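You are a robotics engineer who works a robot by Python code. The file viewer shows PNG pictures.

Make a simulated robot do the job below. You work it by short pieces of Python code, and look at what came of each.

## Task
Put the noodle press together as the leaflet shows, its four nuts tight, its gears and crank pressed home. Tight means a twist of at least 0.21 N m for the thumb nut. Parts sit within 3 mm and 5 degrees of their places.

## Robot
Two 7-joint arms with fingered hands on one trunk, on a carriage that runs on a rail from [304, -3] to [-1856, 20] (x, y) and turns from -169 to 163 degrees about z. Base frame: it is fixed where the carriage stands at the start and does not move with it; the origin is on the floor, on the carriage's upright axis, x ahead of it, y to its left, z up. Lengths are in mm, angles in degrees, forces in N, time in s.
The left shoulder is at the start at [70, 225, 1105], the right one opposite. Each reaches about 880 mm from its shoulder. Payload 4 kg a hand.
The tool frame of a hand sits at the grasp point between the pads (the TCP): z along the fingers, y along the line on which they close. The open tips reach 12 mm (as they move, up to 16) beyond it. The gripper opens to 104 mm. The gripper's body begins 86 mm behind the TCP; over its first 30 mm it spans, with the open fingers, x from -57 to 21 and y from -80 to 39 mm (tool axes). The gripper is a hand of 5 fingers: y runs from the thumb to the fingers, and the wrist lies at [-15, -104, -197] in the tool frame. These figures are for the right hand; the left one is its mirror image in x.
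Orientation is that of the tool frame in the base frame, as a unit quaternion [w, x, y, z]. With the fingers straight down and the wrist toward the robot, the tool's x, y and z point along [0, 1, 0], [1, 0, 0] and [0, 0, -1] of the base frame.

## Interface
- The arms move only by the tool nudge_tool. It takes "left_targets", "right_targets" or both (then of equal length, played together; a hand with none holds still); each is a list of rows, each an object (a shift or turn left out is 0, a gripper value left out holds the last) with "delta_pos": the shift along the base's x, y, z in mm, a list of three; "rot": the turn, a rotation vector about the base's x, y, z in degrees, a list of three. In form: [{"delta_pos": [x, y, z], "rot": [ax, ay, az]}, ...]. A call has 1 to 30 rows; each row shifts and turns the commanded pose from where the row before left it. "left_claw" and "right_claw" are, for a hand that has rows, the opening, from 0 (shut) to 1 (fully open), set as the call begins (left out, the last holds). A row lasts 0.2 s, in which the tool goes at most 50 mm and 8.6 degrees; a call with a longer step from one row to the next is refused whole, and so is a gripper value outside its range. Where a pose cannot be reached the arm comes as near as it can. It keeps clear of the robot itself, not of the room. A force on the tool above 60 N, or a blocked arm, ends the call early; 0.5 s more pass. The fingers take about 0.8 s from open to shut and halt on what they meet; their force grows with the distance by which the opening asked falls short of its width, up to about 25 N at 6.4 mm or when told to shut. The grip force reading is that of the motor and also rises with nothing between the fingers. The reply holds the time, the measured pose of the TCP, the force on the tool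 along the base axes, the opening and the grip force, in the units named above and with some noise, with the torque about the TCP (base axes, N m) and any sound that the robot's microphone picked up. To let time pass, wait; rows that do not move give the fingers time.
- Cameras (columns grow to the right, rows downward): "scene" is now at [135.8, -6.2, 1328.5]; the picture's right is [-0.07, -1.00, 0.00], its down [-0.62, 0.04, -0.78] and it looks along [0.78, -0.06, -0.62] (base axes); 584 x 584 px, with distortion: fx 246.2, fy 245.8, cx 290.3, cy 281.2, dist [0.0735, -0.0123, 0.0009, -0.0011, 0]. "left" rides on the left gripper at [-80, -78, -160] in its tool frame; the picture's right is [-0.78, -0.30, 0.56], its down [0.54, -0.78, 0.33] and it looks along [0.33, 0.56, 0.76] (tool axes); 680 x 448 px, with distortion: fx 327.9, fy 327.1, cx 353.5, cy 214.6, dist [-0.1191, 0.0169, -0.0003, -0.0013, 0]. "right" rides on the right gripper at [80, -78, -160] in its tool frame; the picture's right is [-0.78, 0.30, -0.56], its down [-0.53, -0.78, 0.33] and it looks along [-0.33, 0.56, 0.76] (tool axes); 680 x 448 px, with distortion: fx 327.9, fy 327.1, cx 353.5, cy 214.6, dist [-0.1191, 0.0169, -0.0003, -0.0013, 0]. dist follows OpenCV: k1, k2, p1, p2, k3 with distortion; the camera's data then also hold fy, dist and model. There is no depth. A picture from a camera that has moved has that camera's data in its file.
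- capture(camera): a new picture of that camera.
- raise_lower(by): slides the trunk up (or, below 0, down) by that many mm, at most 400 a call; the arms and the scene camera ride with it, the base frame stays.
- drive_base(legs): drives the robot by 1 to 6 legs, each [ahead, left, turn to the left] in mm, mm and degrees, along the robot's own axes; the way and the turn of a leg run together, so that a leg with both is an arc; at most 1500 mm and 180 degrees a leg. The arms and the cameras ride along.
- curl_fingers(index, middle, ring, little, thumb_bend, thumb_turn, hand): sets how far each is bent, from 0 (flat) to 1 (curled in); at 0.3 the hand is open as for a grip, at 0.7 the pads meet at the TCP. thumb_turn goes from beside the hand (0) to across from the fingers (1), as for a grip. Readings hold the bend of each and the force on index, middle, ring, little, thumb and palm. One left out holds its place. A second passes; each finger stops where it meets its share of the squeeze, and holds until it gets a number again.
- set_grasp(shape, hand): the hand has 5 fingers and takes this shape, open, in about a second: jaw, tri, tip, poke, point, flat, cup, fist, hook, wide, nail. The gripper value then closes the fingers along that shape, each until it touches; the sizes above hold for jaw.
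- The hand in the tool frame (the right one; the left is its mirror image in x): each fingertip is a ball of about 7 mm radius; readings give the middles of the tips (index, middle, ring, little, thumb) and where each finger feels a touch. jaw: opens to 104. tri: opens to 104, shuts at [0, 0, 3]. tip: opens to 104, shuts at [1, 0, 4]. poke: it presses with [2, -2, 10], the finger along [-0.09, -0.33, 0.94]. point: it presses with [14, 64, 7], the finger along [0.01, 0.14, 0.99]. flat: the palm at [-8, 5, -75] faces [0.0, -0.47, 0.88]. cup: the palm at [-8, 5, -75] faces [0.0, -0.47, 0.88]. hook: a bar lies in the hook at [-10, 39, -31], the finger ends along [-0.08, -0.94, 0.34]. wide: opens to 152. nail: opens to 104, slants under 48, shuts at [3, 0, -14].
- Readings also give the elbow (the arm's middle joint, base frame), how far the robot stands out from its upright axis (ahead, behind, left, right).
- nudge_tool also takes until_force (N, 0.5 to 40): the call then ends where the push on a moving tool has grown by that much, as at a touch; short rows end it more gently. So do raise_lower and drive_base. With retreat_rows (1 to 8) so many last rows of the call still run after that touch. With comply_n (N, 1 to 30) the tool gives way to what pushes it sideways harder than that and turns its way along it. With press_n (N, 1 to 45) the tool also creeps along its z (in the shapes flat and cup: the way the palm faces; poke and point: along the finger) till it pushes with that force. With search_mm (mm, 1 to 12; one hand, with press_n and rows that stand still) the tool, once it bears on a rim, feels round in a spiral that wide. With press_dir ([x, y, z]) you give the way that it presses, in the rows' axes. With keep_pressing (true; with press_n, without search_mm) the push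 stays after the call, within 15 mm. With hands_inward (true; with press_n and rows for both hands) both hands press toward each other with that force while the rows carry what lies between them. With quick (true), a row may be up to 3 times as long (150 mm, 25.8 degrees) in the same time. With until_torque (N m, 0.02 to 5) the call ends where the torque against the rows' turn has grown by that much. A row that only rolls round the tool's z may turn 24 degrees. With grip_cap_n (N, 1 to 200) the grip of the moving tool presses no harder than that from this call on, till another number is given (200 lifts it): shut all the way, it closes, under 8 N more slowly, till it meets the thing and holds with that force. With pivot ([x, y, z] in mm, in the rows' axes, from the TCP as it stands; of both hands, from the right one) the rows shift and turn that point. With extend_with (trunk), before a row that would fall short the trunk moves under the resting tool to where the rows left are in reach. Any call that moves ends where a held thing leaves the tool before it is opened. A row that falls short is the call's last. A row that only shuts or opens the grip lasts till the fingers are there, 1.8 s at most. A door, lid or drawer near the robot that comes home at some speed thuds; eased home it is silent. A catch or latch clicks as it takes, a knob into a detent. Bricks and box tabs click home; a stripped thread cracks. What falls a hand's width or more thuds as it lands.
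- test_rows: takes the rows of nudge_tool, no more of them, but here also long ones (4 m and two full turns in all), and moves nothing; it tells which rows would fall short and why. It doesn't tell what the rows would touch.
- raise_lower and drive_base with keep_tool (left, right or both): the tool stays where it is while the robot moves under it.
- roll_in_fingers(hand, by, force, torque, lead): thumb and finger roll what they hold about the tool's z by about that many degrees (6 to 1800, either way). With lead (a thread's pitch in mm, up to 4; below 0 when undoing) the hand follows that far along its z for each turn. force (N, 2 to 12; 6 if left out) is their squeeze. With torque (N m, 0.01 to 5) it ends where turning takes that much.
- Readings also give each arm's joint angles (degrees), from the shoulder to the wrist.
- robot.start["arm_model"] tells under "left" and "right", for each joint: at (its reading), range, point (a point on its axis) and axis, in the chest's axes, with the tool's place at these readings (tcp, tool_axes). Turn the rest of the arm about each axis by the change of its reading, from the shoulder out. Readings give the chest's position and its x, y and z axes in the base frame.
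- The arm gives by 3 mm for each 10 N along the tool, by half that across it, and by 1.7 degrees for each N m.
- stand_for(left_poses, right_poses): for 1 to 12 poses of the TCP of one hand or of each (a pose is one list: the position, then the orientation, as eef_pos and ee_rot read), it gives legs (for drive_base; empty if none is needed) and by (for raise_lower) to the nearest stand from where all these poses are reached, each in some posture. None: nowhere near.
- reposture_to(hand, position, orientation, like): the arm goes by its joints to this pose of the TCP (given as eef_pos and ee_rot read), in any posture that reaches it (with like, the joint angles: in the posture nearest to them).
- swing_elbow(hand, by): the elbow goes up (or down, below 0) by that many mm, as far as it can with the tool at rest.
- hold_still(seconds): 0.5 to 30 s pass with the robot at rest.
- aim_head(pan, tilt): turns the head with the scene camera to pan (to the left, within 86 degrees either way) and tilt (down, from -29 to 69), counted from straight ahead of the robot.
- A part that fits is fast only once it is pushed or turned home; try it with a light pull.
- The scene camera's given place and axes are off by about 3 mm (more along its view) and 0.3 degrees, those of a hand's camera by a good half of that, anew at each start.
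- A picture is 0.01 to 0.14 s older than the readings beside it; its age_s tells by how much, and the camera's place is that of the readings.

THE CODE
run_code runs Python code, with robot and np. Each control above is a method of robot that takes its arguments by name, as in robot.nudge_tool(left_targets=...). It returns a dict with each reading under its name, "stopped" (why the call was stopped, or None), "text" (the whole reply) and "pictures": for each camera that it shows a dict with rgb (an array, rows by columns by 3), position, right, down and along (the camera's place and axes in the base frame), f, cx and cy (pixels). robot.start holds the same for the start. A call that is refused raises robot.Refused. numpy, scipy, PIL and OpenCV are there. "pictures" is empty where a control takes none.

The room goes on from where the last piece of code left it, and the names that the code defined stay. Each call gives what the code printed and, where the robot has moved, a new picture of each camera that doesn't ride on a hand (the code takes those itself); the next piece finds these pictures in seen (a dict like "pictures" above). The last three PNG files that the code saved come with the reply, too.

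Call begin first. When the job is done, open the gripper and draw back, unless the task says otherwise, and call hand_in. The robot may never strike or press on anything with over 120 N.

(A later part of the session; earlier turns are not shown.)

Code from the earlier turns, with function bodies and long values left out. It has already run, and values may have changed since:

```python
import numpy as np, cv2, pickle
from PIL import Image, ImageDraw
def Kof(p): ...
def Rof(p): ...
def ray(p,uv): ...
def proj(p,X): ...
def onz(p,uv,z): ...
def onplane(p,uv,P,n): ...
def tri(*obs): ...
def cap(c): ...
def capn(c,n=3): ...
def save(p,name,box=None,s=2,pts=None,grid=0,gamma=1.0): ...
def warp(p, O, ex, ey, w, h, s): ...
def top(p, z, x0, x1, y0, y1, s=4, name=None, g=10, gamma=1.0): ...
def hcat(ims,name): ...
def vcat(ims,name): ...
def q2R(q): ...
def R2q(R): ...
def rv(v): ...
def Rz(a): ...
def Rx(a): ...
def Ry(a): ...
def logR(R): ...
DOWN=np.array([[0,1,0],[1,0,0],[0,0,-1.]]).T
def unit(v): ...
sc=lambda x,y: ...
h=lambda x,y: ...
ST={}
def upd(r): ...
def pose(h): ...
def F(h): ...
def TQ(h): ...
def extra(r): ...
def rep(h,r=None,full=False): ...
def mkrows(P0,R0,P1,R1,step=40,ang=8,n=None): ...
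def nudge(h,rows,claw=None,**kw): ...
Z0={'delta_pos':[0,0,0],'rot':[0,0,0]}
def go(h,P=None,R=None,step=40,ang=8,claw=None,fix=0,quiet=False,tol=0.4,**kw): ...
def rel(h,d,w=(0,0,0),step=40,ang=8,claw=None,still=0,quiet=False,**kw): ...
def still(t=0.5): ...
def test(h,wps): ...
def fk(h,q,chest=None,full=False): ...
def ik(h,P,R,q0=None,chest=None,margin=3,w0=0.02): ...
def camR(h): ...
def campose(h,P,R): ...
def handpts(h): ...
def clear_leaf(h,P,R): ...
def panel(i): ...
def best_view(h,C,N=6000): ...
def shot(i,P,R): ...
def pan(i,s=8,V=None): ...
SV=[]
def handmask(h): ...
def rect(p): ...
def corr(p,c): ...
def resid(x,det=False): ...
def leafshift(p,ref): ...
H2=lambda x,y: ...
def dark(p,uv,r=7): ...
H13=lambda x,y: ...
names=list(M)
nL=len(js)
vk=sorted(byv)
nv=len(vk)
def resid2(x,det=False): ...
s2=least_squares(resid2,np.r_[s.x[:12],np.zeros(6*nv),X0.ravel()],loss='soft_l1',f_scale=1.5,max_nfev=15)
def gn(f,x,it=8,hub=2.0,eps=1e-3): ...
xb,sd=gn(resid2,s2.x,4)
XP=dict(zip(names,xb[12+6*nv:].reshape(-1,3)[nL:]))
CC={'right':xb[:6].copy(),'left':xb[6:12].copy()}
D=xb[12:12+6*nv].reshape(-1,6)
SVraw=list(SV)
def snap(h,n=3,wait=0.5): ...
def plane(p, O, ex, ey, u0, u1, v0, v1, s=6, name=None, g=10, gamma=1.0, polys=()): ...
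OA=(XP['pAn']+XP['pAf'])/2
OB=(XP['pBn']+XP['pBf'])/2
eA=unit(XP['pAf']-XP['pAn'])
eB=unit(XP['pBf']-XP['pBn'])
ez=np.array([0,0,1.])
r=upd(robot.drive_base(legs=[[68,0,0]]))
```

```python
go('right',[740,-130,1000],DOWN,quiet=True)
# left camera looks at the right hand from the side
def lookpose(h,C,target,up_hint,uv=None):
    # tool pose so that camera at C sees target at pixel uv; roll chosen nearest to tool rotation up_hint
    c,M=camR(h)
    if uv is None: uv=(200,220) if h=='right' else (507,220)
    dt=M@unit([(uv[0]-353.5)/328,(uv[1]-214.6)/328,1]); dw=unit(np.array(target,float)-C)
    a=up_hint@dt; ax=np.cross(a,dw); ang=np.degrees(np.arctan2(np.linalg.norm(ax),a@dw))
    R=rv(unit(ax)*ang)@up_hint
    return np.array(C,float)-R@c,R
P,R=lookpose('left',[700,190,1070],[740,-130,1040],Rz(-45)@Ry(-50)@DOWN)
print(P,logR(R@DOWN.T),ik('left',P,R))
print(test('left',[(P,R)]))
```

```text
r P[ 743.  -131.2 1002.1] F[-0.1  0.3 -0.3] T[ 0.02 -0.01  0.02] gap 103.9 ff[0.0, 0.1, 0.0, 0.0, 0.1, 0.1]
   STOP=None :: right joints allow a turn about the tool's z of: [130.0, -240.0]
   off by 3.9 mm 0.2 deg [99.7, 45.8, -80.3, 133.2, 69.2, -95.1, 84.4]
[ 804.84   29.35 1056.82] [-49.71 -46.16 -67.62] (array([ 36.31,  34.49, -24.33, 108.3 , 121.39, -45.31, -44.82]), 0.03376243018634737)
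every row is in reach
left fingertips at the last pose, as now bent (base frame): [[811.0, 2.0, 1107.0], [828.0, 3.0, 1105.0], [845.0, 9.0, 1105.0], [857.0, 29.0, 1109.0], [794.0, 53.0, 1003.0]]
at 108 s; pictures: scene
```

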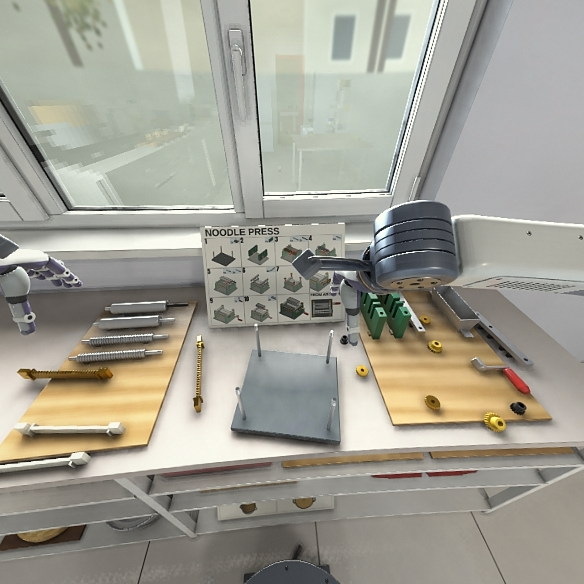

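```python
go('left',P+[0,45,0],R,quiet=True)
TIPS={}; ims=[]
for shp in ['jaw','tri','tip','nail']:
    upd(robot.set_grasp(shape=shp,hand='right')); row=[]
    for c_ in [1,0.6,0.45,0.35,0.25,0.15,0.05,0]:
        nudge('right',[Z0]*2,claw=c_)
        TIPS[shp,c_]=np.array(ST['right_fingertips'])
        print(shp,c_,ST['right_finger_gap'],np.round(TIPS[shp,c_]).astype(int).tolist())
        if c_ in(0.35,0.05):
            p=snap('left',2,0); Pr,Rr=pose('right')
            row.append(plane(p,Pr,Rr[:,1],-Rr[:,2],-80,80,-25,110,2.6,g=20))
    ims.append(vcat(row,None))
hcat(ims,'a')
upd(robot.set_grasp(shape='jaw',hand='right'));
```

```text
l P[ 805.2   76.1 1054. ] F[ 1.  -0.3  0.6] T[0.01 0.01 0.01] gap 103.7 ff[0.0, 0.1, 0.0, 0.0, 0.0, 0.0]
   STOP=None :: left joints allow a turn about the tool's z of: [150.0, -40.0]
   off by 3.3 mm 0.1 deg [47.0, 54.1, -44.1, 106.7, 157.2, -38.3, -71.0]
jaw 1 103.9 [[6, 58, 3], [-11, 60, 4], [-28, 59, 0], [-42, 58, -19], [0, -59, 2]]
jaw 0.6 62.1 [[6, 38, 4], [-11, 38, 4], [-27, 39, 0], [-42, 41, -13], [-1, -39, 3]]
jaw 0.45 46.0 [[6, 31, 3], [-11, 30, 4], [-28, 32, 0], [-42, 33, -12], [0, -31, 3]]
jaw 0.35 37.5 [[6, 25, 4], [-12, 26, 5], [-27, 26, 0], [-42, 28, -12], [0, -26, 2]]
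jaw 0.25 25.6 [[7, 20, 4], [-12, 20, 4], [-27, 21, 0], [-42, 23, -12], [0, -20, 3]]
jaw 0.15 13.5 [[6, 15, 4], [-11, 16, 4], [-27, 15, 0], [-44, 17, -12], [0, -15, 4]]
jaw 0.05 4.5 [[6, 9, 5], [-11, 10, 5], [-27, 10, -1], [-43, 11, -12], [0, -10, 3]]
jaw 0 0.1 [[7, 4, 3], [-10, 5, 3], [-27, 3, 1], [-43, 6, -12], [-1, 1, 0]]
tri 1 98.0 [[9, 58, 3], [-10, 59, 4], [-25, -6, -55], [-36, -9, -60], [0, -60, 1]]
tri 0.6 62.2 [[9, 37, 4], [-9, 38, 4], [-25, -6, -55], [-37, -8, -62], [0, -39, 4]]
tri 0.45 46.3 [[9, 30, 4], [-9, 31, 4], [-25, -6, -55], [-36, -8, -62], [0, -31, 3]]
tri 0.35 35.7 [[8, 25, 3], [-9, 26, 4], [-25, -6, -55], [-36, -7, -62], [0, -26, 3]]
tri 0.25 25.9 [[9, 19, 4], [-8, 20, 4], [-25, -7, -56], [-36, -8, -63], [0, -20, 3]]
tri 0.15 16.0 [[9, 15, 3], [-9, 14, 4], [-25, -7, -56], [-36, -8, -63], [0, -15, 4]]
tri 0.05 4.6 [[9, 10, 4], [-9, 9, 4], [-24, -8, -55], [-36, -8, -63], [0, -12, 3]]
tri 0 0.2 [[11, -1, 2], [-8, 2, 2], [-25, -7, -61], [-36, -7, -67], [1, 2, 0]]
tip 1 95.1 [[0, 57, 3], [-9, -4, -47], [-25, -7, -55], [-37, -8, -62], [0, -59, 2]]
tip 0.6 63.8 [[0, 38, 4], [-9, -4, -47], [-25, -7, -55], [-37, -8, -61], [0, -38, 3]]
tip 0.45 45.9 [[0, 30, 4], [-9, -4, -47], [-25, -7, -55], [-36, -8, -62], [0, -31, 3]]
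tip 0.35 30.5 [[1, 24, 4], [-9, -4, -47], [-25, -7, -55], [-36, -8, -62], [0, -25, 2]]
tip 0.25 25.3 [[0, 19, 3], [-9, -4, -47], [-25, -7, -55], [-36, -8, -62], [0, -21, 3]]
tip 0.15 12.6 [[0, 14, 4], [-9, -4, -47], [-25, -7, -55], [-36, -8, -62], [0, -15, 3]]
tip 0.05 5.7 [[1, 10, 4], [-9, -4, -47], [-25, -7, -55], [-37, -8, -62], [1, -10, 3]]
tip 0 0.1 [[2, 2, 4], [-9, -3, -52], [-24, -7, -60], [-37, -7, -66], [-3, -6, 3]]
nail 1 91.6 [[1, 58, 2], [-9, -4, -47], [-24, -7, -56], [-36, -8, -62], [0, -60, 2]]
nail 0.6 62.1 [[0, 35, -3], [-9, -4, -47], [-25, -8, -56], [-36, -8, -62], [-1, -36, -4]]
nail 0.45 46.2 [[1, 29, -14], [-9, -4, -47], [-25, -8, -56], [-36, -8, -62], [1, -31, -16]]
nail 0.35 36.5 [[2, 25, -14], [-9, -4, -47], [-25, -7, -56], [-37, -8, -62], [1, -26, -15]]
nail 0.25 25.5 [[2, 20, -14], [-9, -4, -47], [-25, -7, -55], [-36, -8, -61], [2, -21, -14]]
nail 0.15 14.7 [[3, 15, -13], [-9, -4, -48], [-25, -7, -55], [-35, -8, -62], [3, -15, -15]]
nail 0.05 4.6 [[3, 10, -13], [-9, -4, -47], [-25, -7, -55], [-35, -8, -62], [3, -11, -14]]
nail 0 0.0 [[4, 4, -15], [-9, -4, -53], [-25, -7, -60], [-36, -8, -66], [2, -6, -16]]
at 155 s; pictures: scene, a.png
```

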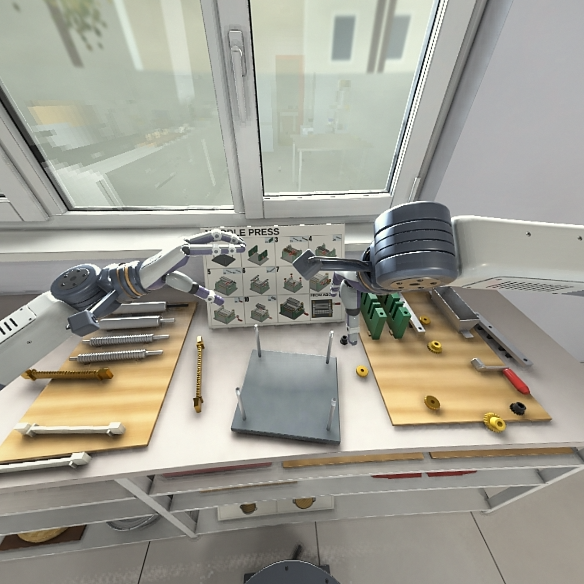

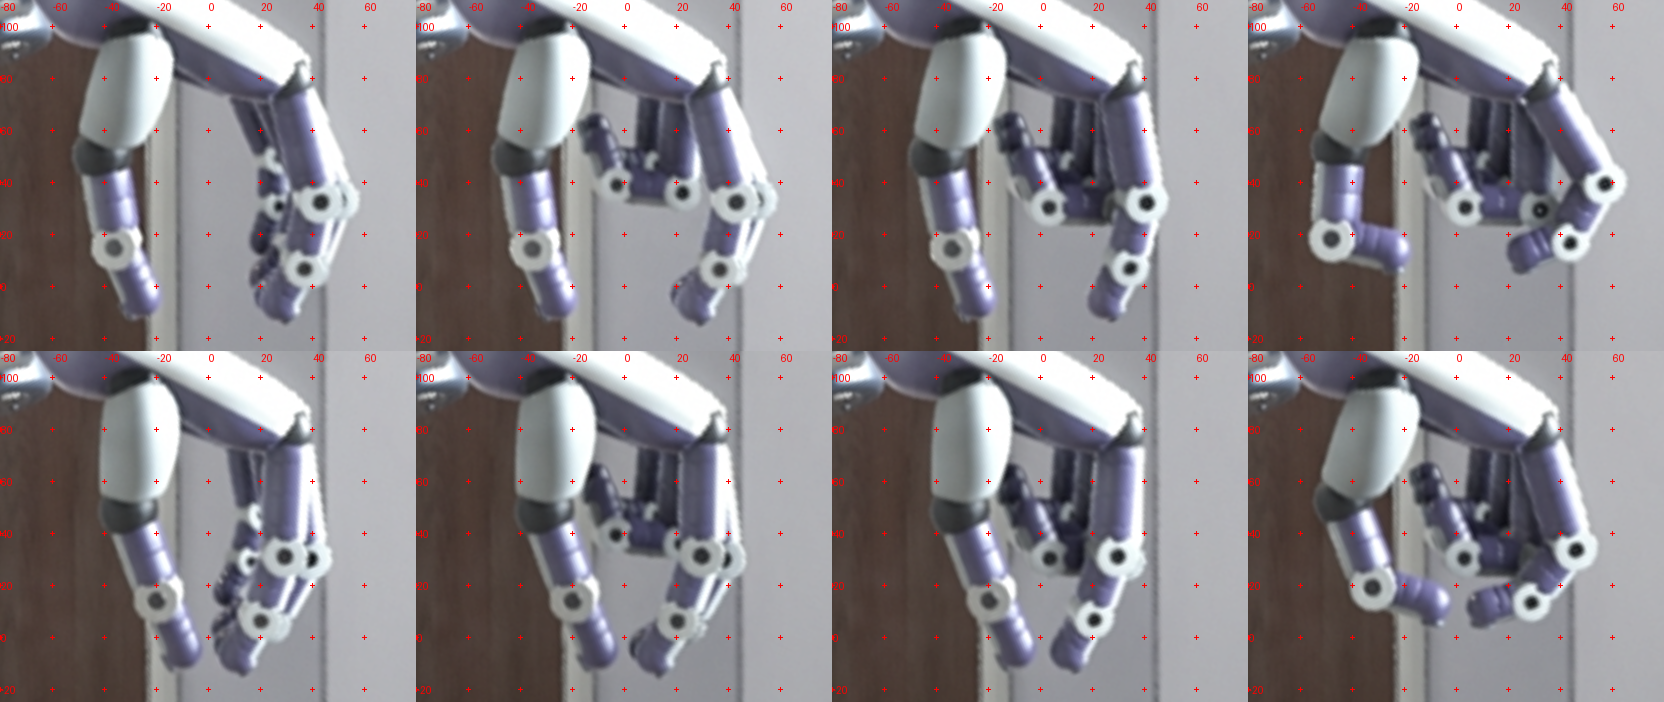

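```python
go('left',[780,330,1020],Rz(-30)@DOWN,quiet=True)
upd(robot.set_grasp(shape='tri',hand='right'))
RA=Rz(89.2)@DOWN
go('right',[850,-290,960],RA,claw=0.36,quiet=True)
go('right',[953,-290,885],RA,fix=2)
p=snap('right'); rep('right',full=True)
def box(O,R,lo,hi):
    c=np.array([[x,y,z] for x in(lo[0],hi[0]) for y in(lo[1],hi[1]) for z in(lo[2],hi[2])],float)@R.T+O
    return [c[[0,1,3,2,0]],c[[4,5,7,6,4]]]+[c[[i,i+4]] for i in range(4)]
def dens(polys,n=8):
    out=[]
    for q in polys:
        out.append(np.concatenate([np.linspace(q[i],q[i+1],n) for i in range(len(q)-1)]))
    return out
def circ(O,R,c,r,ax=2,n=24):
    t=np.linspace(0,2*np.pi,n); a=[(1,2),(2,0),(0,1)][ax]; q=np.zeros((n,3))+c; q[:,a[0]]+=r*np.cos(t); q[:,a[1]]+=r*np.sin(t)
    return q@R.T+O
def plate_model(O,R): # O: middle of the top face
    return dens(box(O,R,[-90,-10,-92],[90,10,0]))+[circ(O,R,[s*78,0,z],5) for s in(-1,1) for z in (0,-92)]
save(p,'a',s=2.5,pts=plate_model(OA,Rz(-0.77))+plate_model(OB,Rz(-0.6)))
```

```text
l P[ 780.7  326.3 1024.2] F[-0.2  1.2 -1.4] T[ 0.01  0.01 -0.01] gap 103.7 ff[0.1, 0.0, 0.0, 0.0, 0.0, 0.0]
   STOP=None :: left joints allow a turn about the tool's z of: [170.0, -170.0]
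   off by 5.6 mm 0.2 deg [72.1, 79.8, -49.7, 115.4, 93.5, -75.0, 6.0]
r P[ 847.3 -288.4  957.2] F[-0.2  0.   0.1] T[ 0.01  0.   -0.01] gap 36.6 ff[0.0, 0.0, 0.1, 0.1, 0.0, 0.1]
   STOP=None :: right joints allow a turn about the tool's z of: [230.0, -110.0]
   off by 4.2 mm 0.3 deg [84.5, 56.6, -73.6, 82.2, 118.8, -84.9, -63.2]
r P[ 953.9 -289.4  886.1] F[0.3 0.  0.6] T[ 0.01 -0.02  0.03] gap 36.6 ff[0.0, 0.1, 0.0, 0.1, 0.0, 0.0]
   STOP=None :: right joints allow a turn about the tool's z of: [230.0, -20.0]
r P[ 953.7 -289.4  885.9] F[-0.1 -0.2  0.5] T[0.03 0.03 0.01] gap 36.6 ff[0.0, 0.0, 0.0, 0.0, 0.1, 0.0]
   j[81.9, 36.5, -74.8, 45.9, 114.8, -87.1, -81.5] z[0.002, 0.002, -1.0] y[0.012, 1.0, 0.002] elbow[648.9, -417.6, 1070.4]
   tips[[8.9, 26.3, 3.4], [-8.7, 26.3, 4.6], [-24.9, -6.9, -54.7], [-36.1, -7.5, -62.1], [-0.4, -26.9, 3.4]]
at 165 s; pictures: scene, a.png
```

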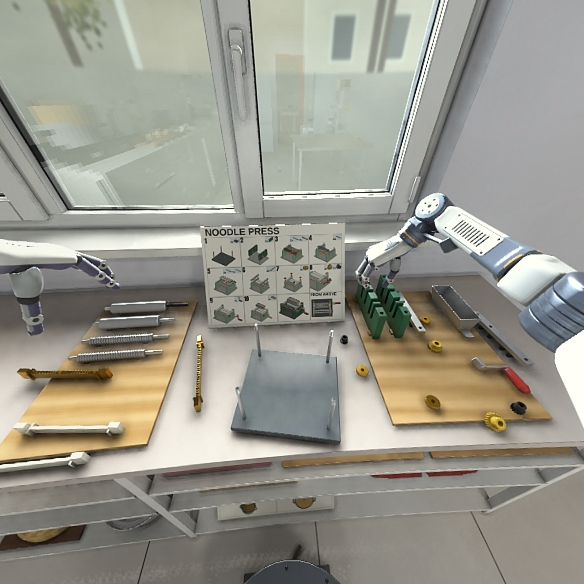

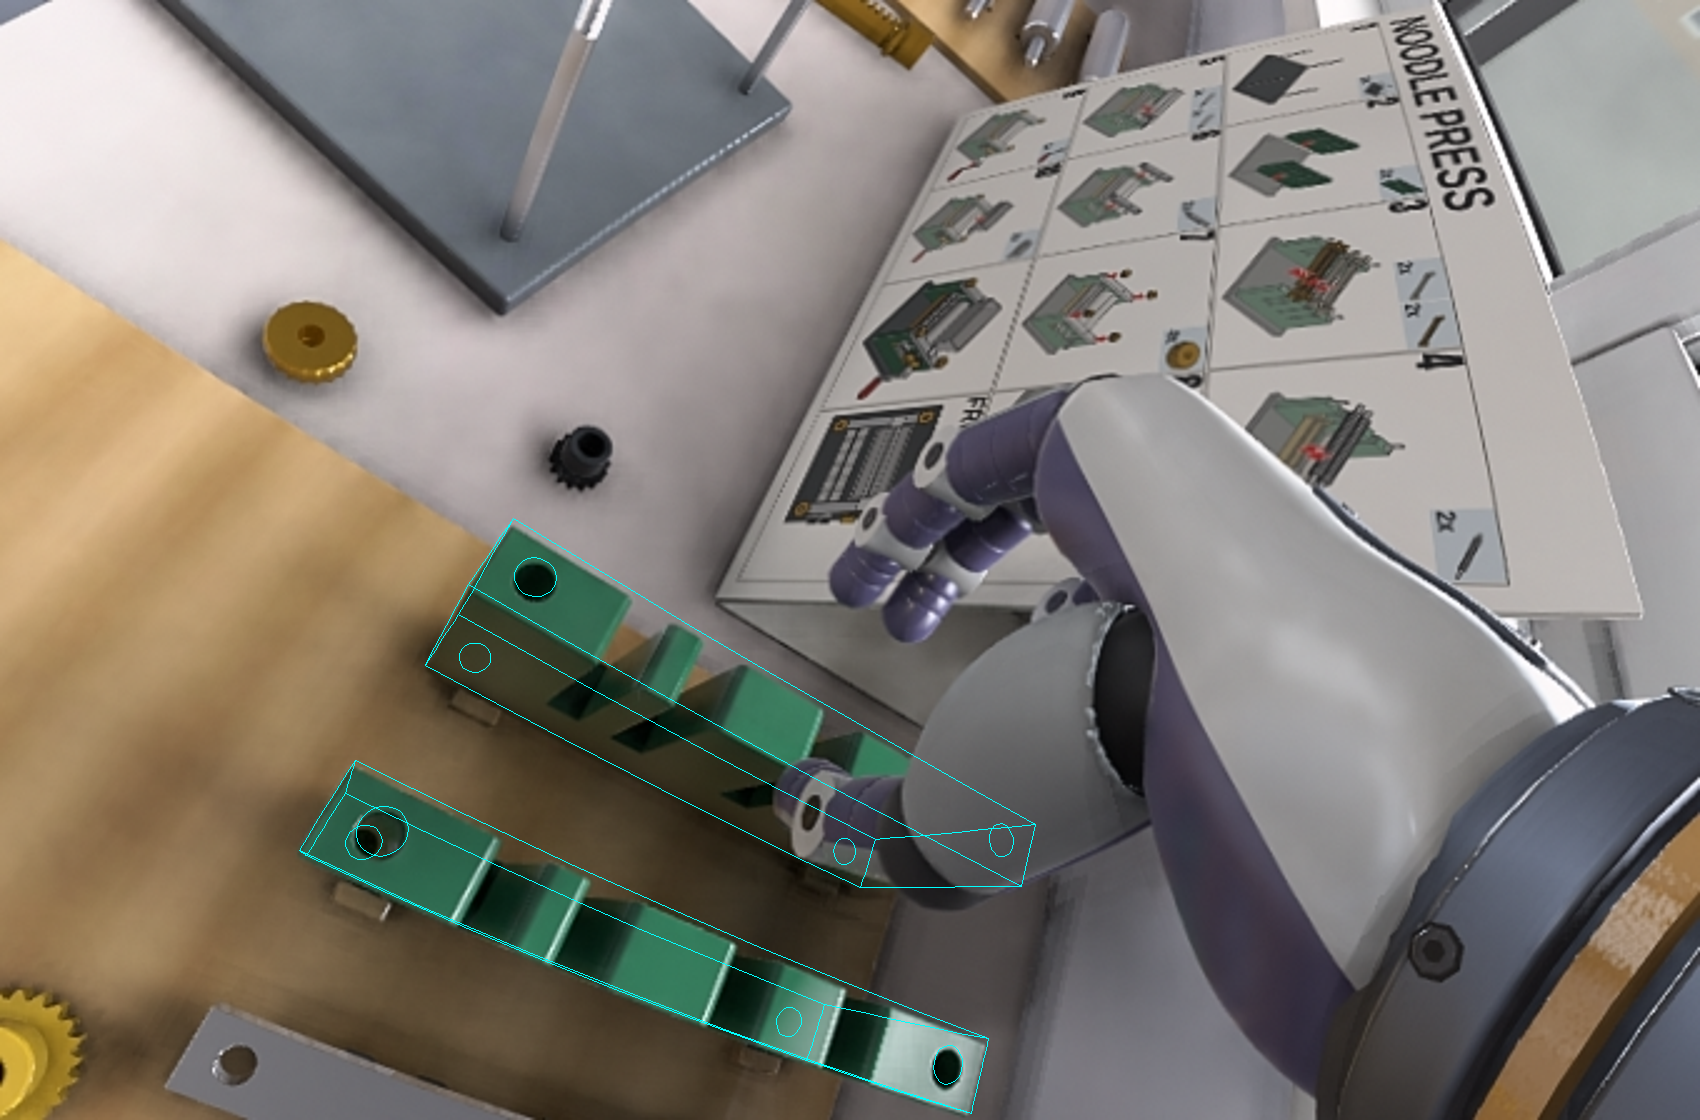

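```python
r=go('right',[953,-290.3,831],RA,step=10,until_force=6)
r=go('right',[953,-290.3,831],RA,fix=2)
r=nudge('right',[Z0]*4,claw=0.0); rep('right',r,True)
p=snap('right'); Pg,Rg=pose('right')
save(p,'a',(100,150,450,448),4,pts=plate_model(OA,Rz(-0.77)))
```

```text
r P[ 952.3 -291.6  831.5] F[ 0.3 -0.3  0.4] T[ 0.03  0.01 -0.01] gap 36.6 ff[0.1, 0.1, 0.1, 0.1, 0.0, 0.1]
   STOP=None :: right joints allow a turn about the tool's z of: [230.0, -20.0]
r P[ 953.9 -290.6  829.9] F[ 0.  -0.9  0. ] T[ 0.01  0.01 -0.03] gap 36.6 ff[0.0, 0.0, 0.0, 0.0, 0.1, 0.1]
   STOP=None :: right joints allow a turn about the tool's z of: [220.0, -20.0]
r P[ 953.5 -290.8  829.7] F[-1.2 -0.4 -0.6] T[0.05 0.   0.02] gap 13.0 ff[11.2, 12.7, 0.0, 0.0, 24.2, 0.1]
   j[78.2, 35.5, -78.6, 43.2, 117.1, -82.4, -86.3] z[-0.002, 0.0, -1.0] y[0.016, 1.0, -0.0] elbow[648.6, -412.7, 1049.7]
   tips[[8.1, 14.6, 4.0], [-8.6, 14.9, 3.8], [-24.8, -7.0, -62.0], [-37.1, -7.4, -67.8], [-0.6, -14.2, 3.9]]
   STOP=None :: right joints allow a turn about the tool's z of: [220.0, -20.0]
at 172 s; pictures: scene, a.png
```

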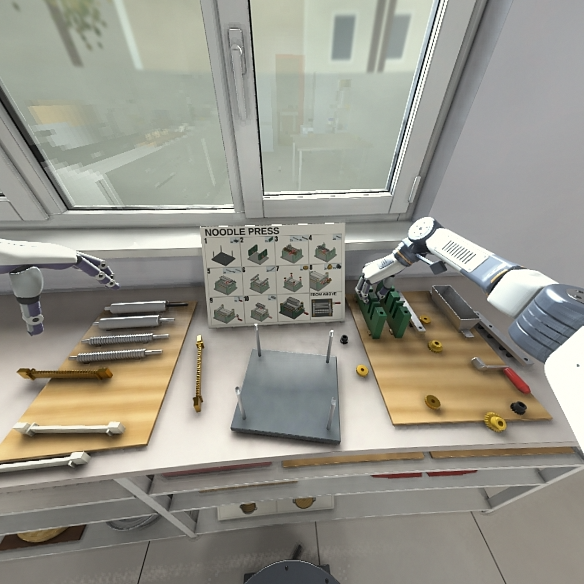

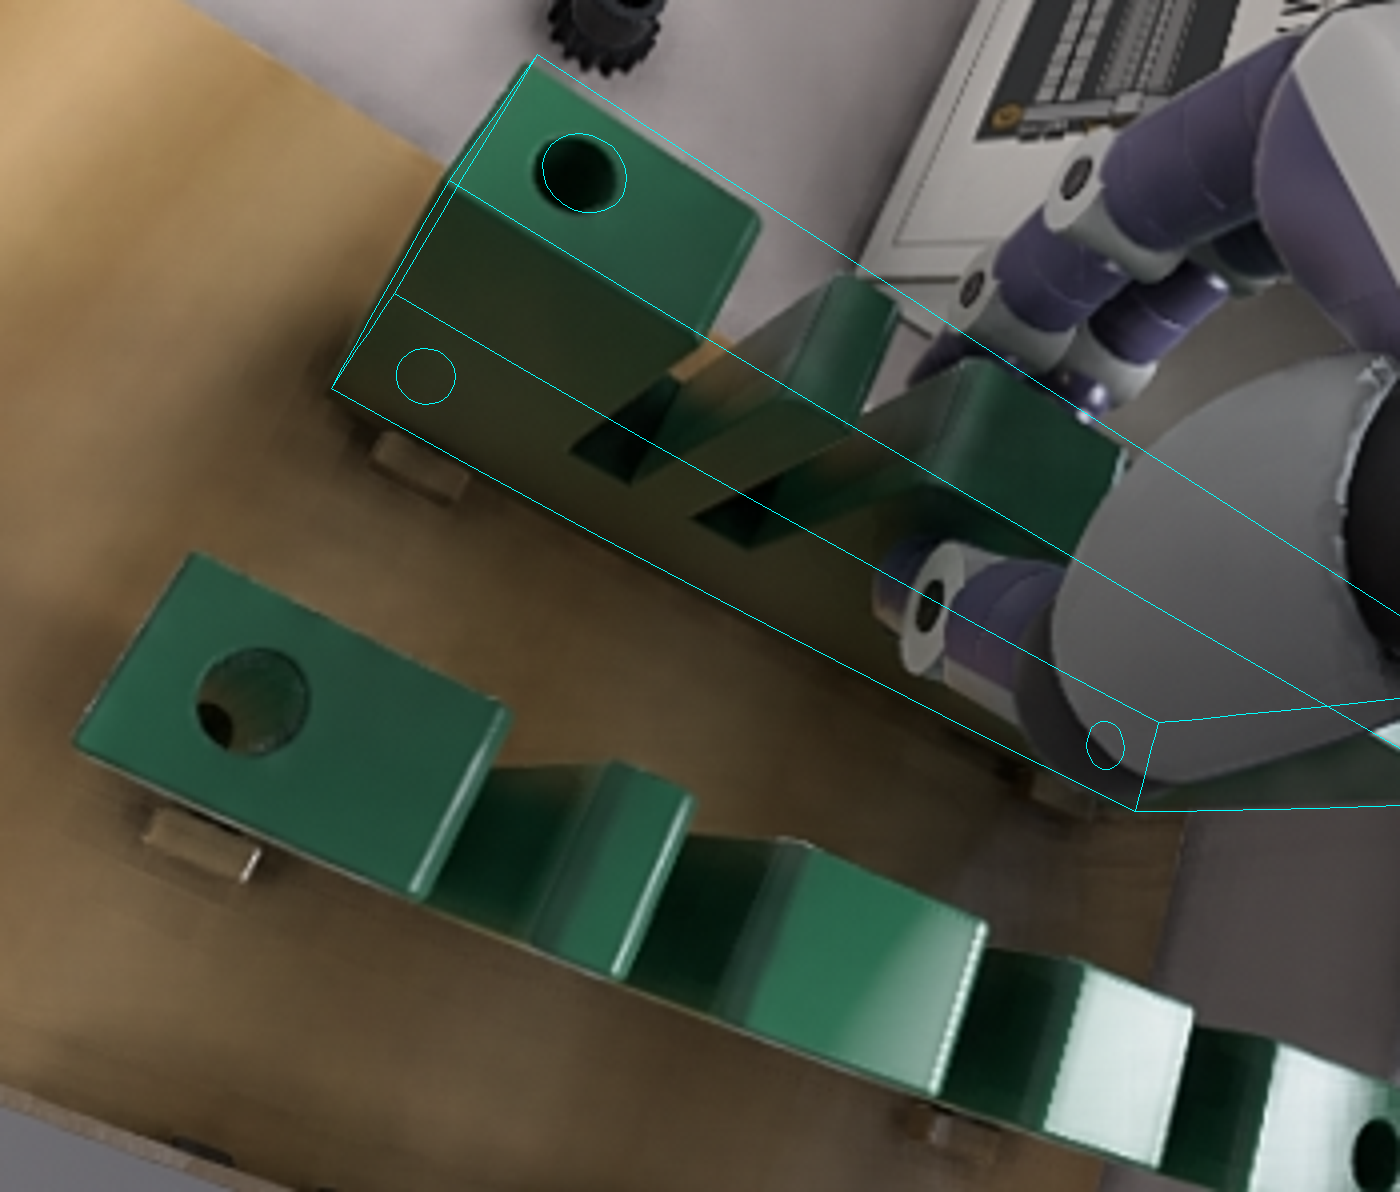

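```python
def extra(r):
    skip=('t:','left_','right_','trunk travel','robot x','stands out','chest','head pan','left joints allow','right joints allow')
    return ' | '.join(l for l in r['text'].split('\n') if l.strip() and not l.startswith(skip))
held=(Rg.T@(OA-Pg),Rg.T@Rz(-0.77))
def hpose(h,held,tool=None):
    P,R=tool or pose(h); return P+R@held[0],R@held[1]
r=rel('right',[0,0,20],step=5,still=2)
r=still(0.5); rep('right',r,True)
r=rel('right',[0,0,50],step=12,still=2)
p=snap('right')
save(p,'a',(100,100,500,448),3.5,pts=plate_model(*hpose('right',held)))
```

```text
r P[ 953.4 -291.4  848.3] F[ 0.   0.2 -7.1] T[-0.02  0.02  0.01] gap 13.0 ff[11.2, 11.8, 0.1, 0.0, 22.8, 0.0]
r P[ 953.4 -291.6  848.4] F[ 0.   0.5 -7.5] T[0.02 0.05 0.05] gap 13.0 ff[11.1, 11.8, 0.0, 0.0, 22.8, 0.0]
   j[79.7, 36.4, -77.9, 45.0, 116.7, -83.8, -84.1] z[-0.004, -0.002, -1.0] y[0.016, 1.0, -0.002] elbow[646.3, -416.1, 1061.1]
   tips[[8.1, 14.6, 4.0], [-8.3, 15.0, 4.4], [-25.0, -4.4, -65.3], [-37.4, -6.1, -70.7], [-0.6, -14.2, 3.9]]
r P[ 954.7 -291.1  898.4] F[ 0.6 -0.5 -6.8] T[ 0.02  0.01 -0.02] gap 12.5 ff[11.9, 11.7, 0.0, 0.1, 23.4, 0.1]
at 176 s; pictures: scene, a.png
```

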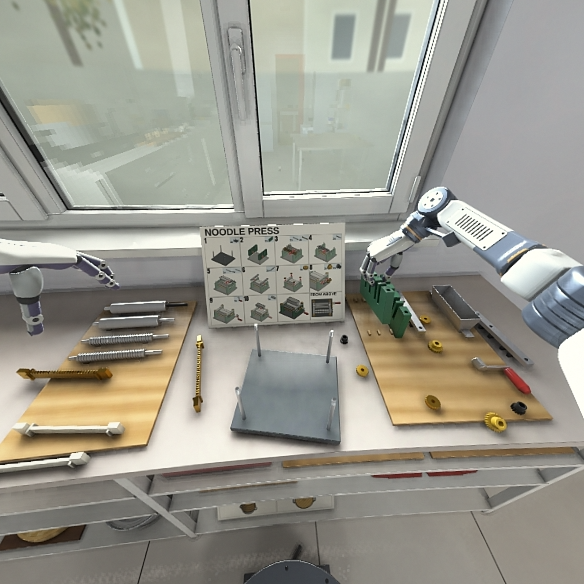

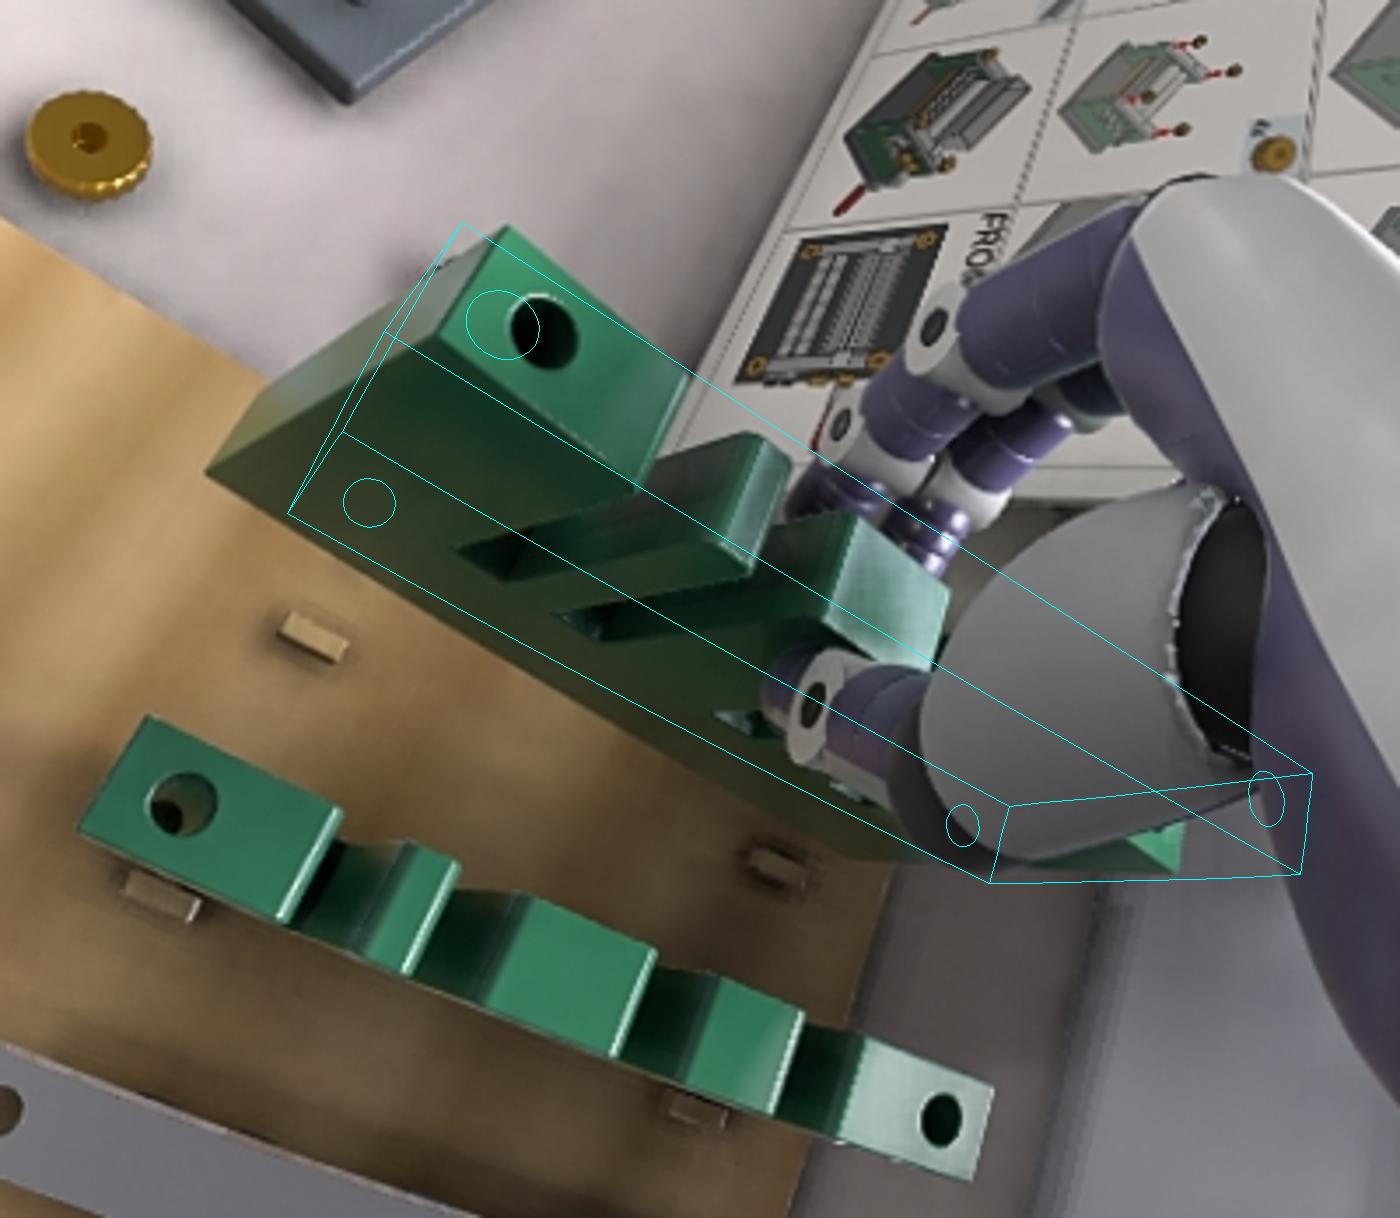

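```python
def fitpose(obs,O,R,prior=(20,20,20,20,20,20)):
    # obs: list of (picture, uv, model point)
    def f(x):
        O2=O+R@x[:3]; R2=R@rv(x[3:])
        return np.r_[np.concatenate([(proj(p,O2+R2@np.array(m,float))-uv)/0.6 for p,uv,m in obs]),x/np.array(prior)]
    x,sd=gn(f,np.zeros(6),12)
    print('fit d',x,'sd',sd,'res',np.round(f(x)[:-6]*0.6,1).tolist())
    return O+R@x[:3],R@rv(x[3:])
def UV(box,s): return lambda x,y:np.array([box[0]+x/s-.5,box[1]+y/s-.5])
u=UV((100,100),3.5)
O,R=hpose('right',held)
O2,R2=fitpose([(p,u(440,337),[-90,-10,0]),(p,u(507,226),[-90,10,0]),(p,u(543,331),[-78,0,0]),(p,u(205,471),[-90,-10,-92]),(p,u(455,548),[-54.5,-10,-56]),(p,u(505,581),[-43.5,-10,-56]),(p,u(1178,872),[90,-10,0]),(p,u(850,861),[90,-10,-92])],O,R)
P,Rr=pose('right'); print('TCP in plate',R2.T@(P-O2))
print([R2.T@(P+Rr@np.array(t)-O2) for t in ST['right_fingertips']])
```

```text
fit d [  2.92   0.64 -13.11  -1.89  13.33   1.03] sd [0.13 0.36 0.67 0.24 0.16 0.16] res [-1.2, -0.5, 0.5, -1.0, 0.8, 0.9, -0.0, 0.3, 0.0, 0.4, 0.3, 0.4, -2.2, 0.0, 0.9, -0.3]
TCP in plate [-8.24 -1.19 -4.35]
[array([-15.39,  13.85, -10.39]), array([ 1.09, 13.73, -6.2 ]), array([ 1.52, -7.51, 65.07]), array([ 11.87, -10.35,  72.76]), array([ -7.  , -15.28,  -8.51])]
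at 176 s; pictures: none, as the robot has not moved
```

```python
cs=np.array([[-90,0,-92],[90,0,-92]])@R2.T+O2; print(cs)
dy=(-290.0-(cs[1,0]-960)*0.0134-0.8)-cs[1,1]; print('dy',dy)
dz=cs[1,2]-753
r=rel('right',[0,dy,-(dz-4)],step=10)
r=rel('right',[0,0,-30],step=4,until_force=6.5)
r=still(0.5); rep('right',r)
p=snap('right',2,0)
save(p,'a',(100,100,500,448),3.5,pts=plate_model(OA,Rz(-0.77)))
```

```text
[[ 854.92 -293.08  831.8 ]
 [1030.06 -293.    790.24]]
dy 1.2649059564616891
r P[ 954.5 -289.6  865.1] F[ 0.3 -0.4 -6.6] T[0.03 0.01 0.01] gap 12.4 ff[12.0, 11.6, 0.0, 0.0, 23.5, 0.0]
r P[ 953.6 -289.4  845.7] F[-0.6 -0.6 -3.9] T[-0.04 -0.19  0.03] gap 12.6 ff[10.8, 13.6, 0.0, 0.1, 24.3, 0.1]
   STOP=stopped in row 8 (right hand): the force on the tool changed by as much as was asked; the commanded pose now lies on the row's line, as far along as the tool got :: stopped in row 8 (right hand): the force on the tool changed by as much as was asked; the commanded pose now lies on the row's line, as far along as the tool got
r P[ 953.7 -289.3  845.7] F[ 1.  -0.5 -3.3] T[-0.02 -0.16  0.  ] gap 12.6 ff[10.8, 13.7, 0.0, 0.1, 24.3, 0.0]
at 180 s; pictures: scene, a.png
```

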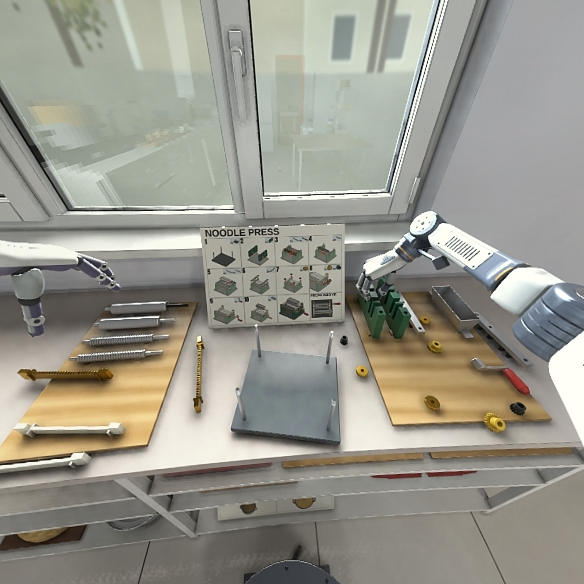

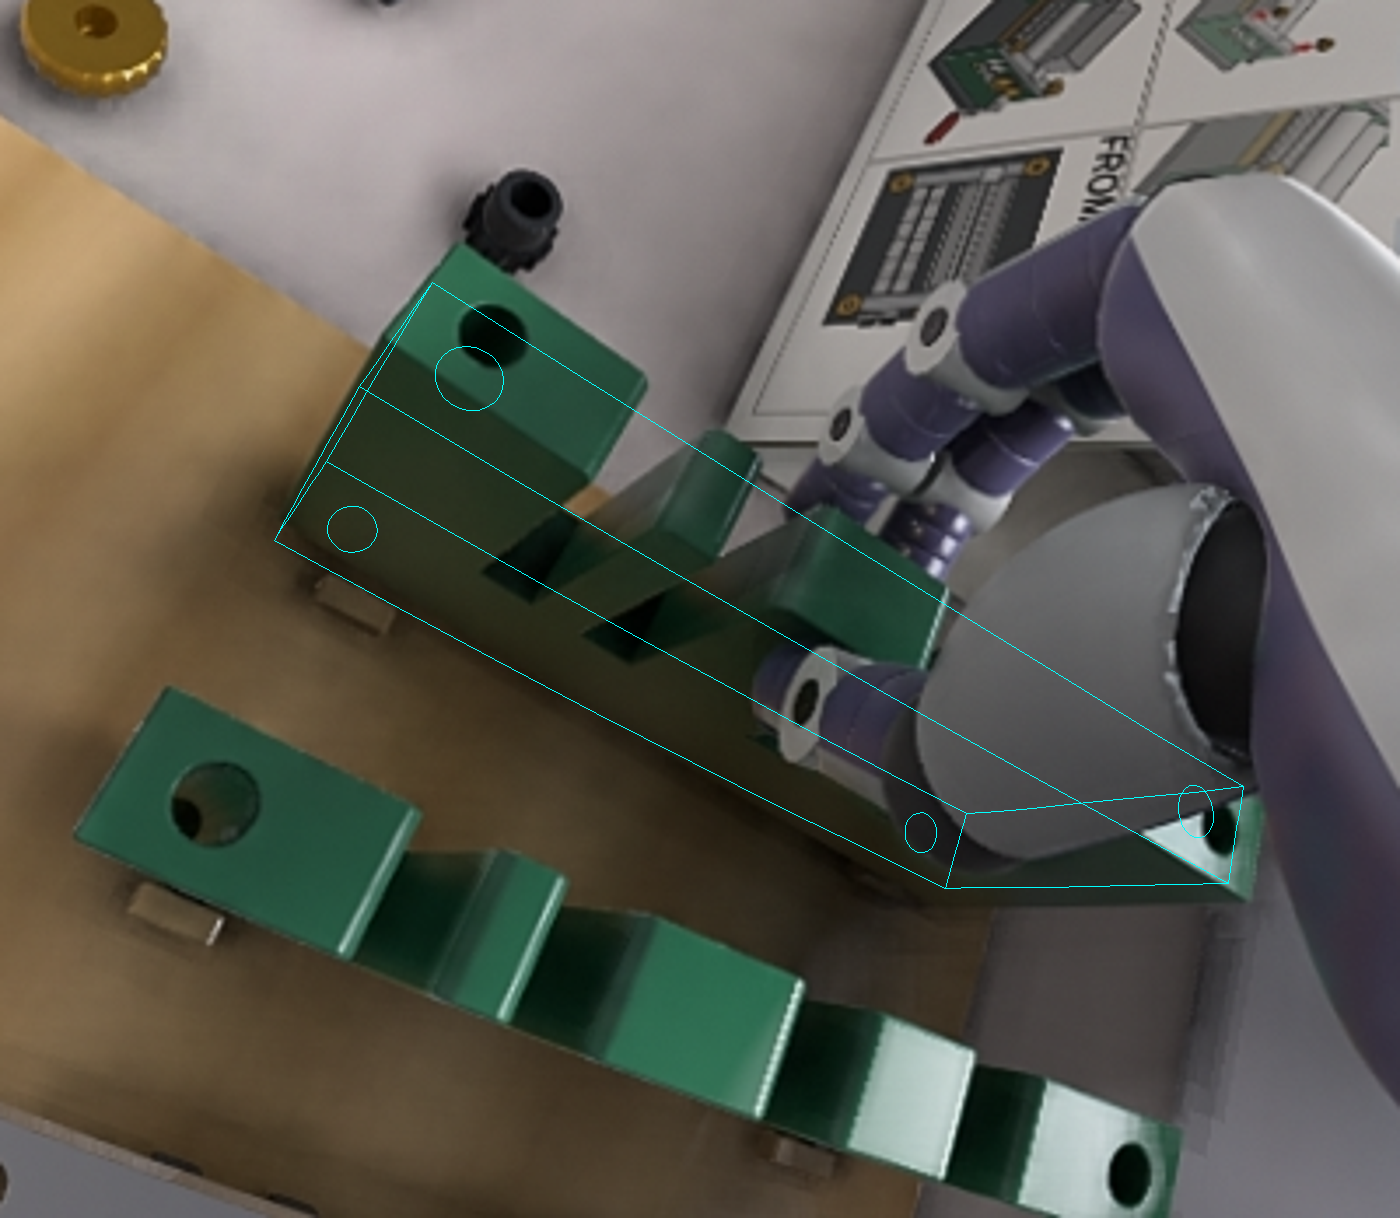

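```python
u=UV((100,100),3.5)
O3,R3=fitpose([(p,u(386,337),[-90,-10,0]),(p,u(459,243),[-90,10,0]),(p,u(493,335),[-78,0,0]),(p,u(281,527),[-90,-10,-92]),(p,u(481,572),[-54.5,-10,-56]),(p,u(533,603),[-43.5,-10,-56]),(p,u(583,634),[-32.5,-10,-56]),(p,u(633,664),[-21.5,-10,-56]),(p,u(1248,901),[90,-10,0]),(p,u(945,906),[90,-10,-92])],OA,Rz(-0.77))
P,Rr=pose('right'); print('TCP in plate',R3.T@(P-O3), O3, logR(R3))
print([R3.T@(P+Rr@np.array(t)-O3) for t in ST['right_fingertips']])
print(np.array([[-90,0,-92],[90,0,-92]])@R3.T+O3)
save(p,'a',(100,100,500,448),3.5,pts=plate_model(O3,R3))
```

```text
fit d [-0.51  0.92  5.75 -1.69  0.22 -2.72] sd [0.15 0.34 0.57 0.25 0.22 0.16] res [-0.8, 0.3, 0.4, -0.6, 0.4, 0.7, -0.5, -2.3, 0.5, 0.1, 0.2, 0.3, 0.1, 0.2, -0.4, -0.0, -0.7, -0.9, 1.1, 1.0]
TCP in plate [-5.65 -0.46 -5.19] [ 959.39 -289.03  850.85] [-1.69  0.24 -3.49]
[array([-16.57,  13.77,  -8.65]), array([ 1.82, 14.17, -7.74]), array([19.65, -4.82, 60.35]), array([31.61, -6.83, 65.56]), array([ -7.28, -14.86,  -8.6 ])]
[[ 869.1  -286.25  759.18]
 [1048.76 -297.22  758.6 ]]
at 180 s; pictures: a.png
```

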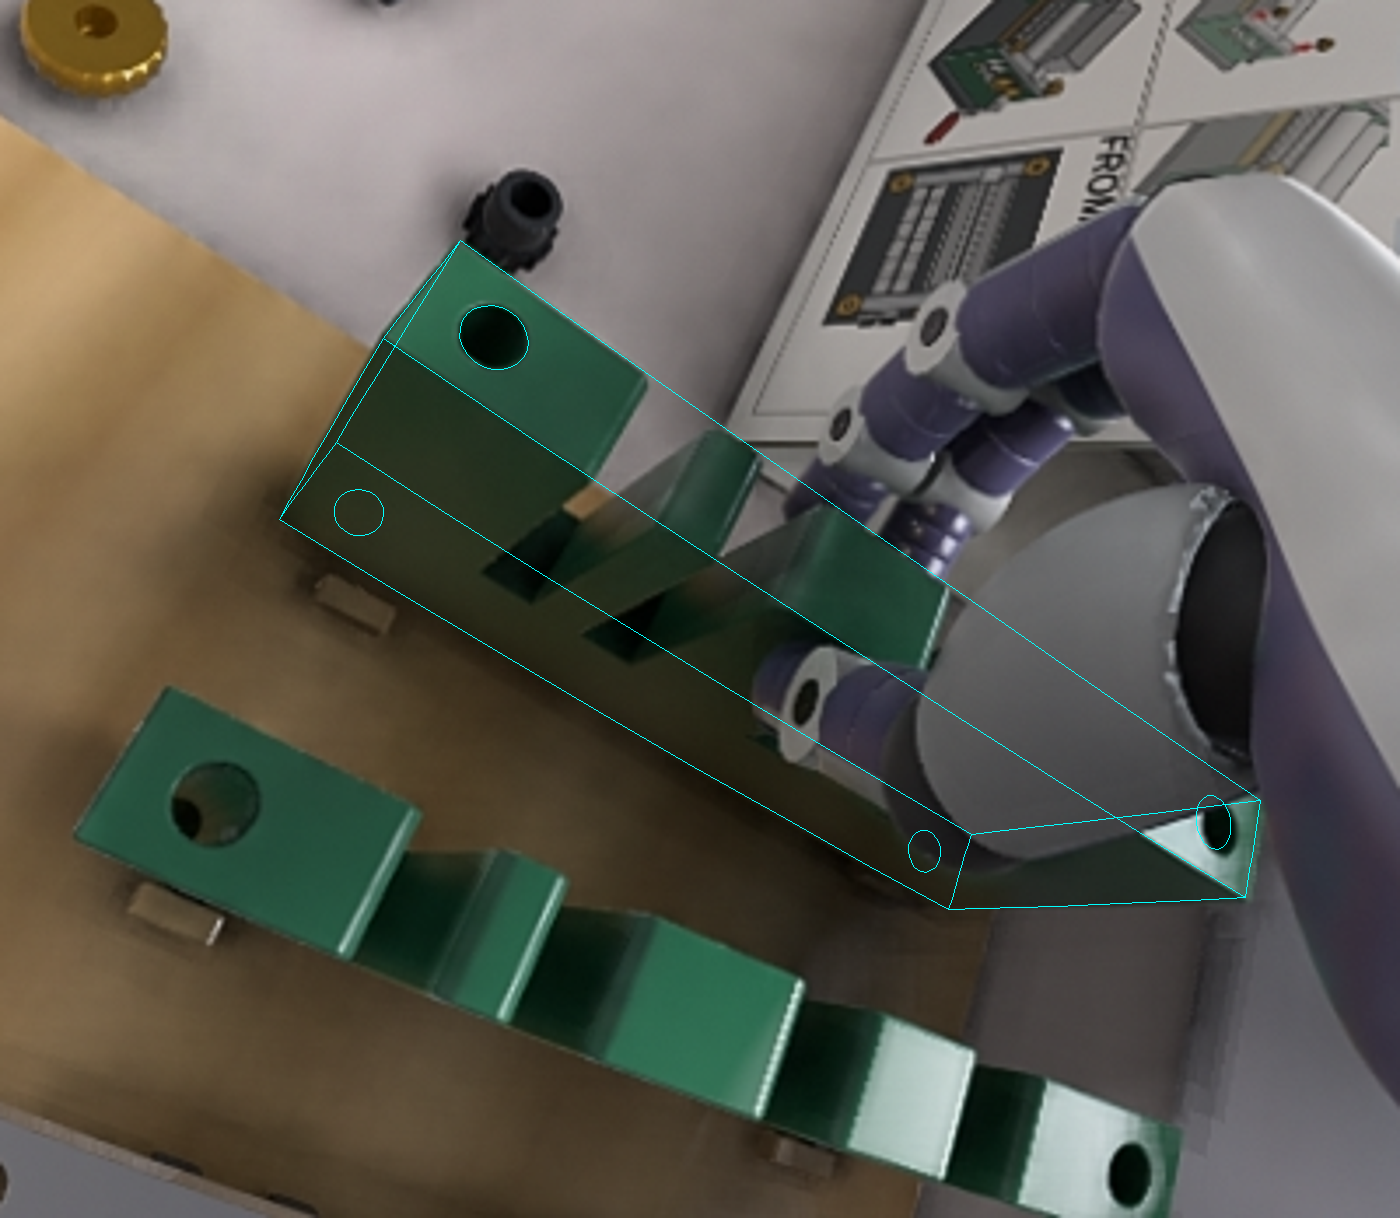

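```python
print(tri((SV[1],H2(1003,229)),(SV[2],H2(981,318)),(SV[3],H2(699,97)),(SV[0],H2(1166,423))))
hcat([save(SV[1],'a',(380,0,560,140),3,grid=20),save(SV[2],'a',(380,40,560,190),3,grid=20),save(SV[3],'a',(270,0,420,80),3,grid=20)],'a')
```

```text
(array([1107.58, -540.22,  914.48]), array([ 2.59, 12.21,  7.93,  1.65]))
at 180 s; pictures: a.png
```

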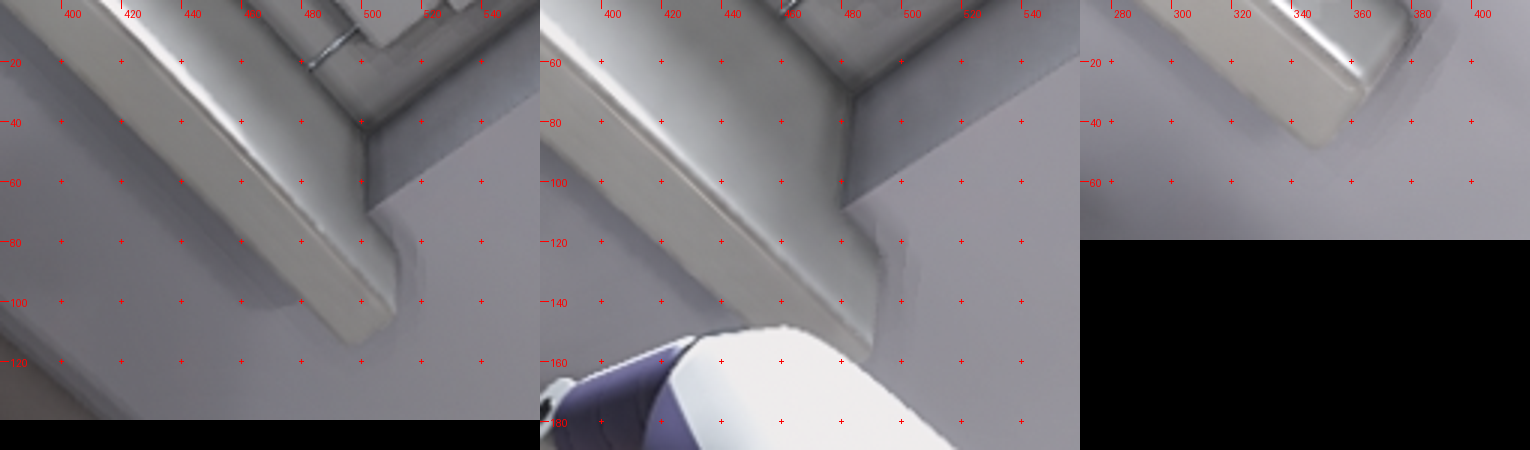

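```python
r=rel('right',[0,0,1.5],step=2,quiet=True)
r=rel('right',[0,0.3,0],[1.2,0,2.7],ang=1)
r=rel('right',[0,0,-12],step=2,until_force=7)
r=still(0.5); rep('right',r)
p=snap('right',2,0)
save(p,'a',(100,100,500,448),3,pts=plate_model(OA,Rz(-0.77)))
```

```text
r P[ 952.7 -290.1  846.4] F[ 1.4 -0.2 -4.5] T[-0.05 -0.14 -0.04] gap 11.9 ff[11.3, 11.8, 0.0, 0.0, 23.5, 0.0]
r P[ 953.4 -288.   846.1] F[-1.2 -0.6 -3.4] T[-0.03 -0.12 -0.06] gap 12.0 ff[11.4, 12.2, 0.1, 0.0, 23.4, 0.1]
   STOP=stopped in row 5 (right hand): the force on the tool changed by as much as was asked; the commanded pose now lies on the row's line, as far along as the tool got :: stopped in row 5 (right hand): the force on the tool changed by as much as was asked; the commanded pose now lies on the row's line, as far along as the tool got
r P[ 953.5 -287.8  846. ] F[-1.6  0.8 -3.6] T[-0.05 -0.14 -0.05] gap 12.0 ff[11.4, 12.0, 0.0, 0.0, 23.5, 0.1]
at 184 s; pictures: scene, a.png
```

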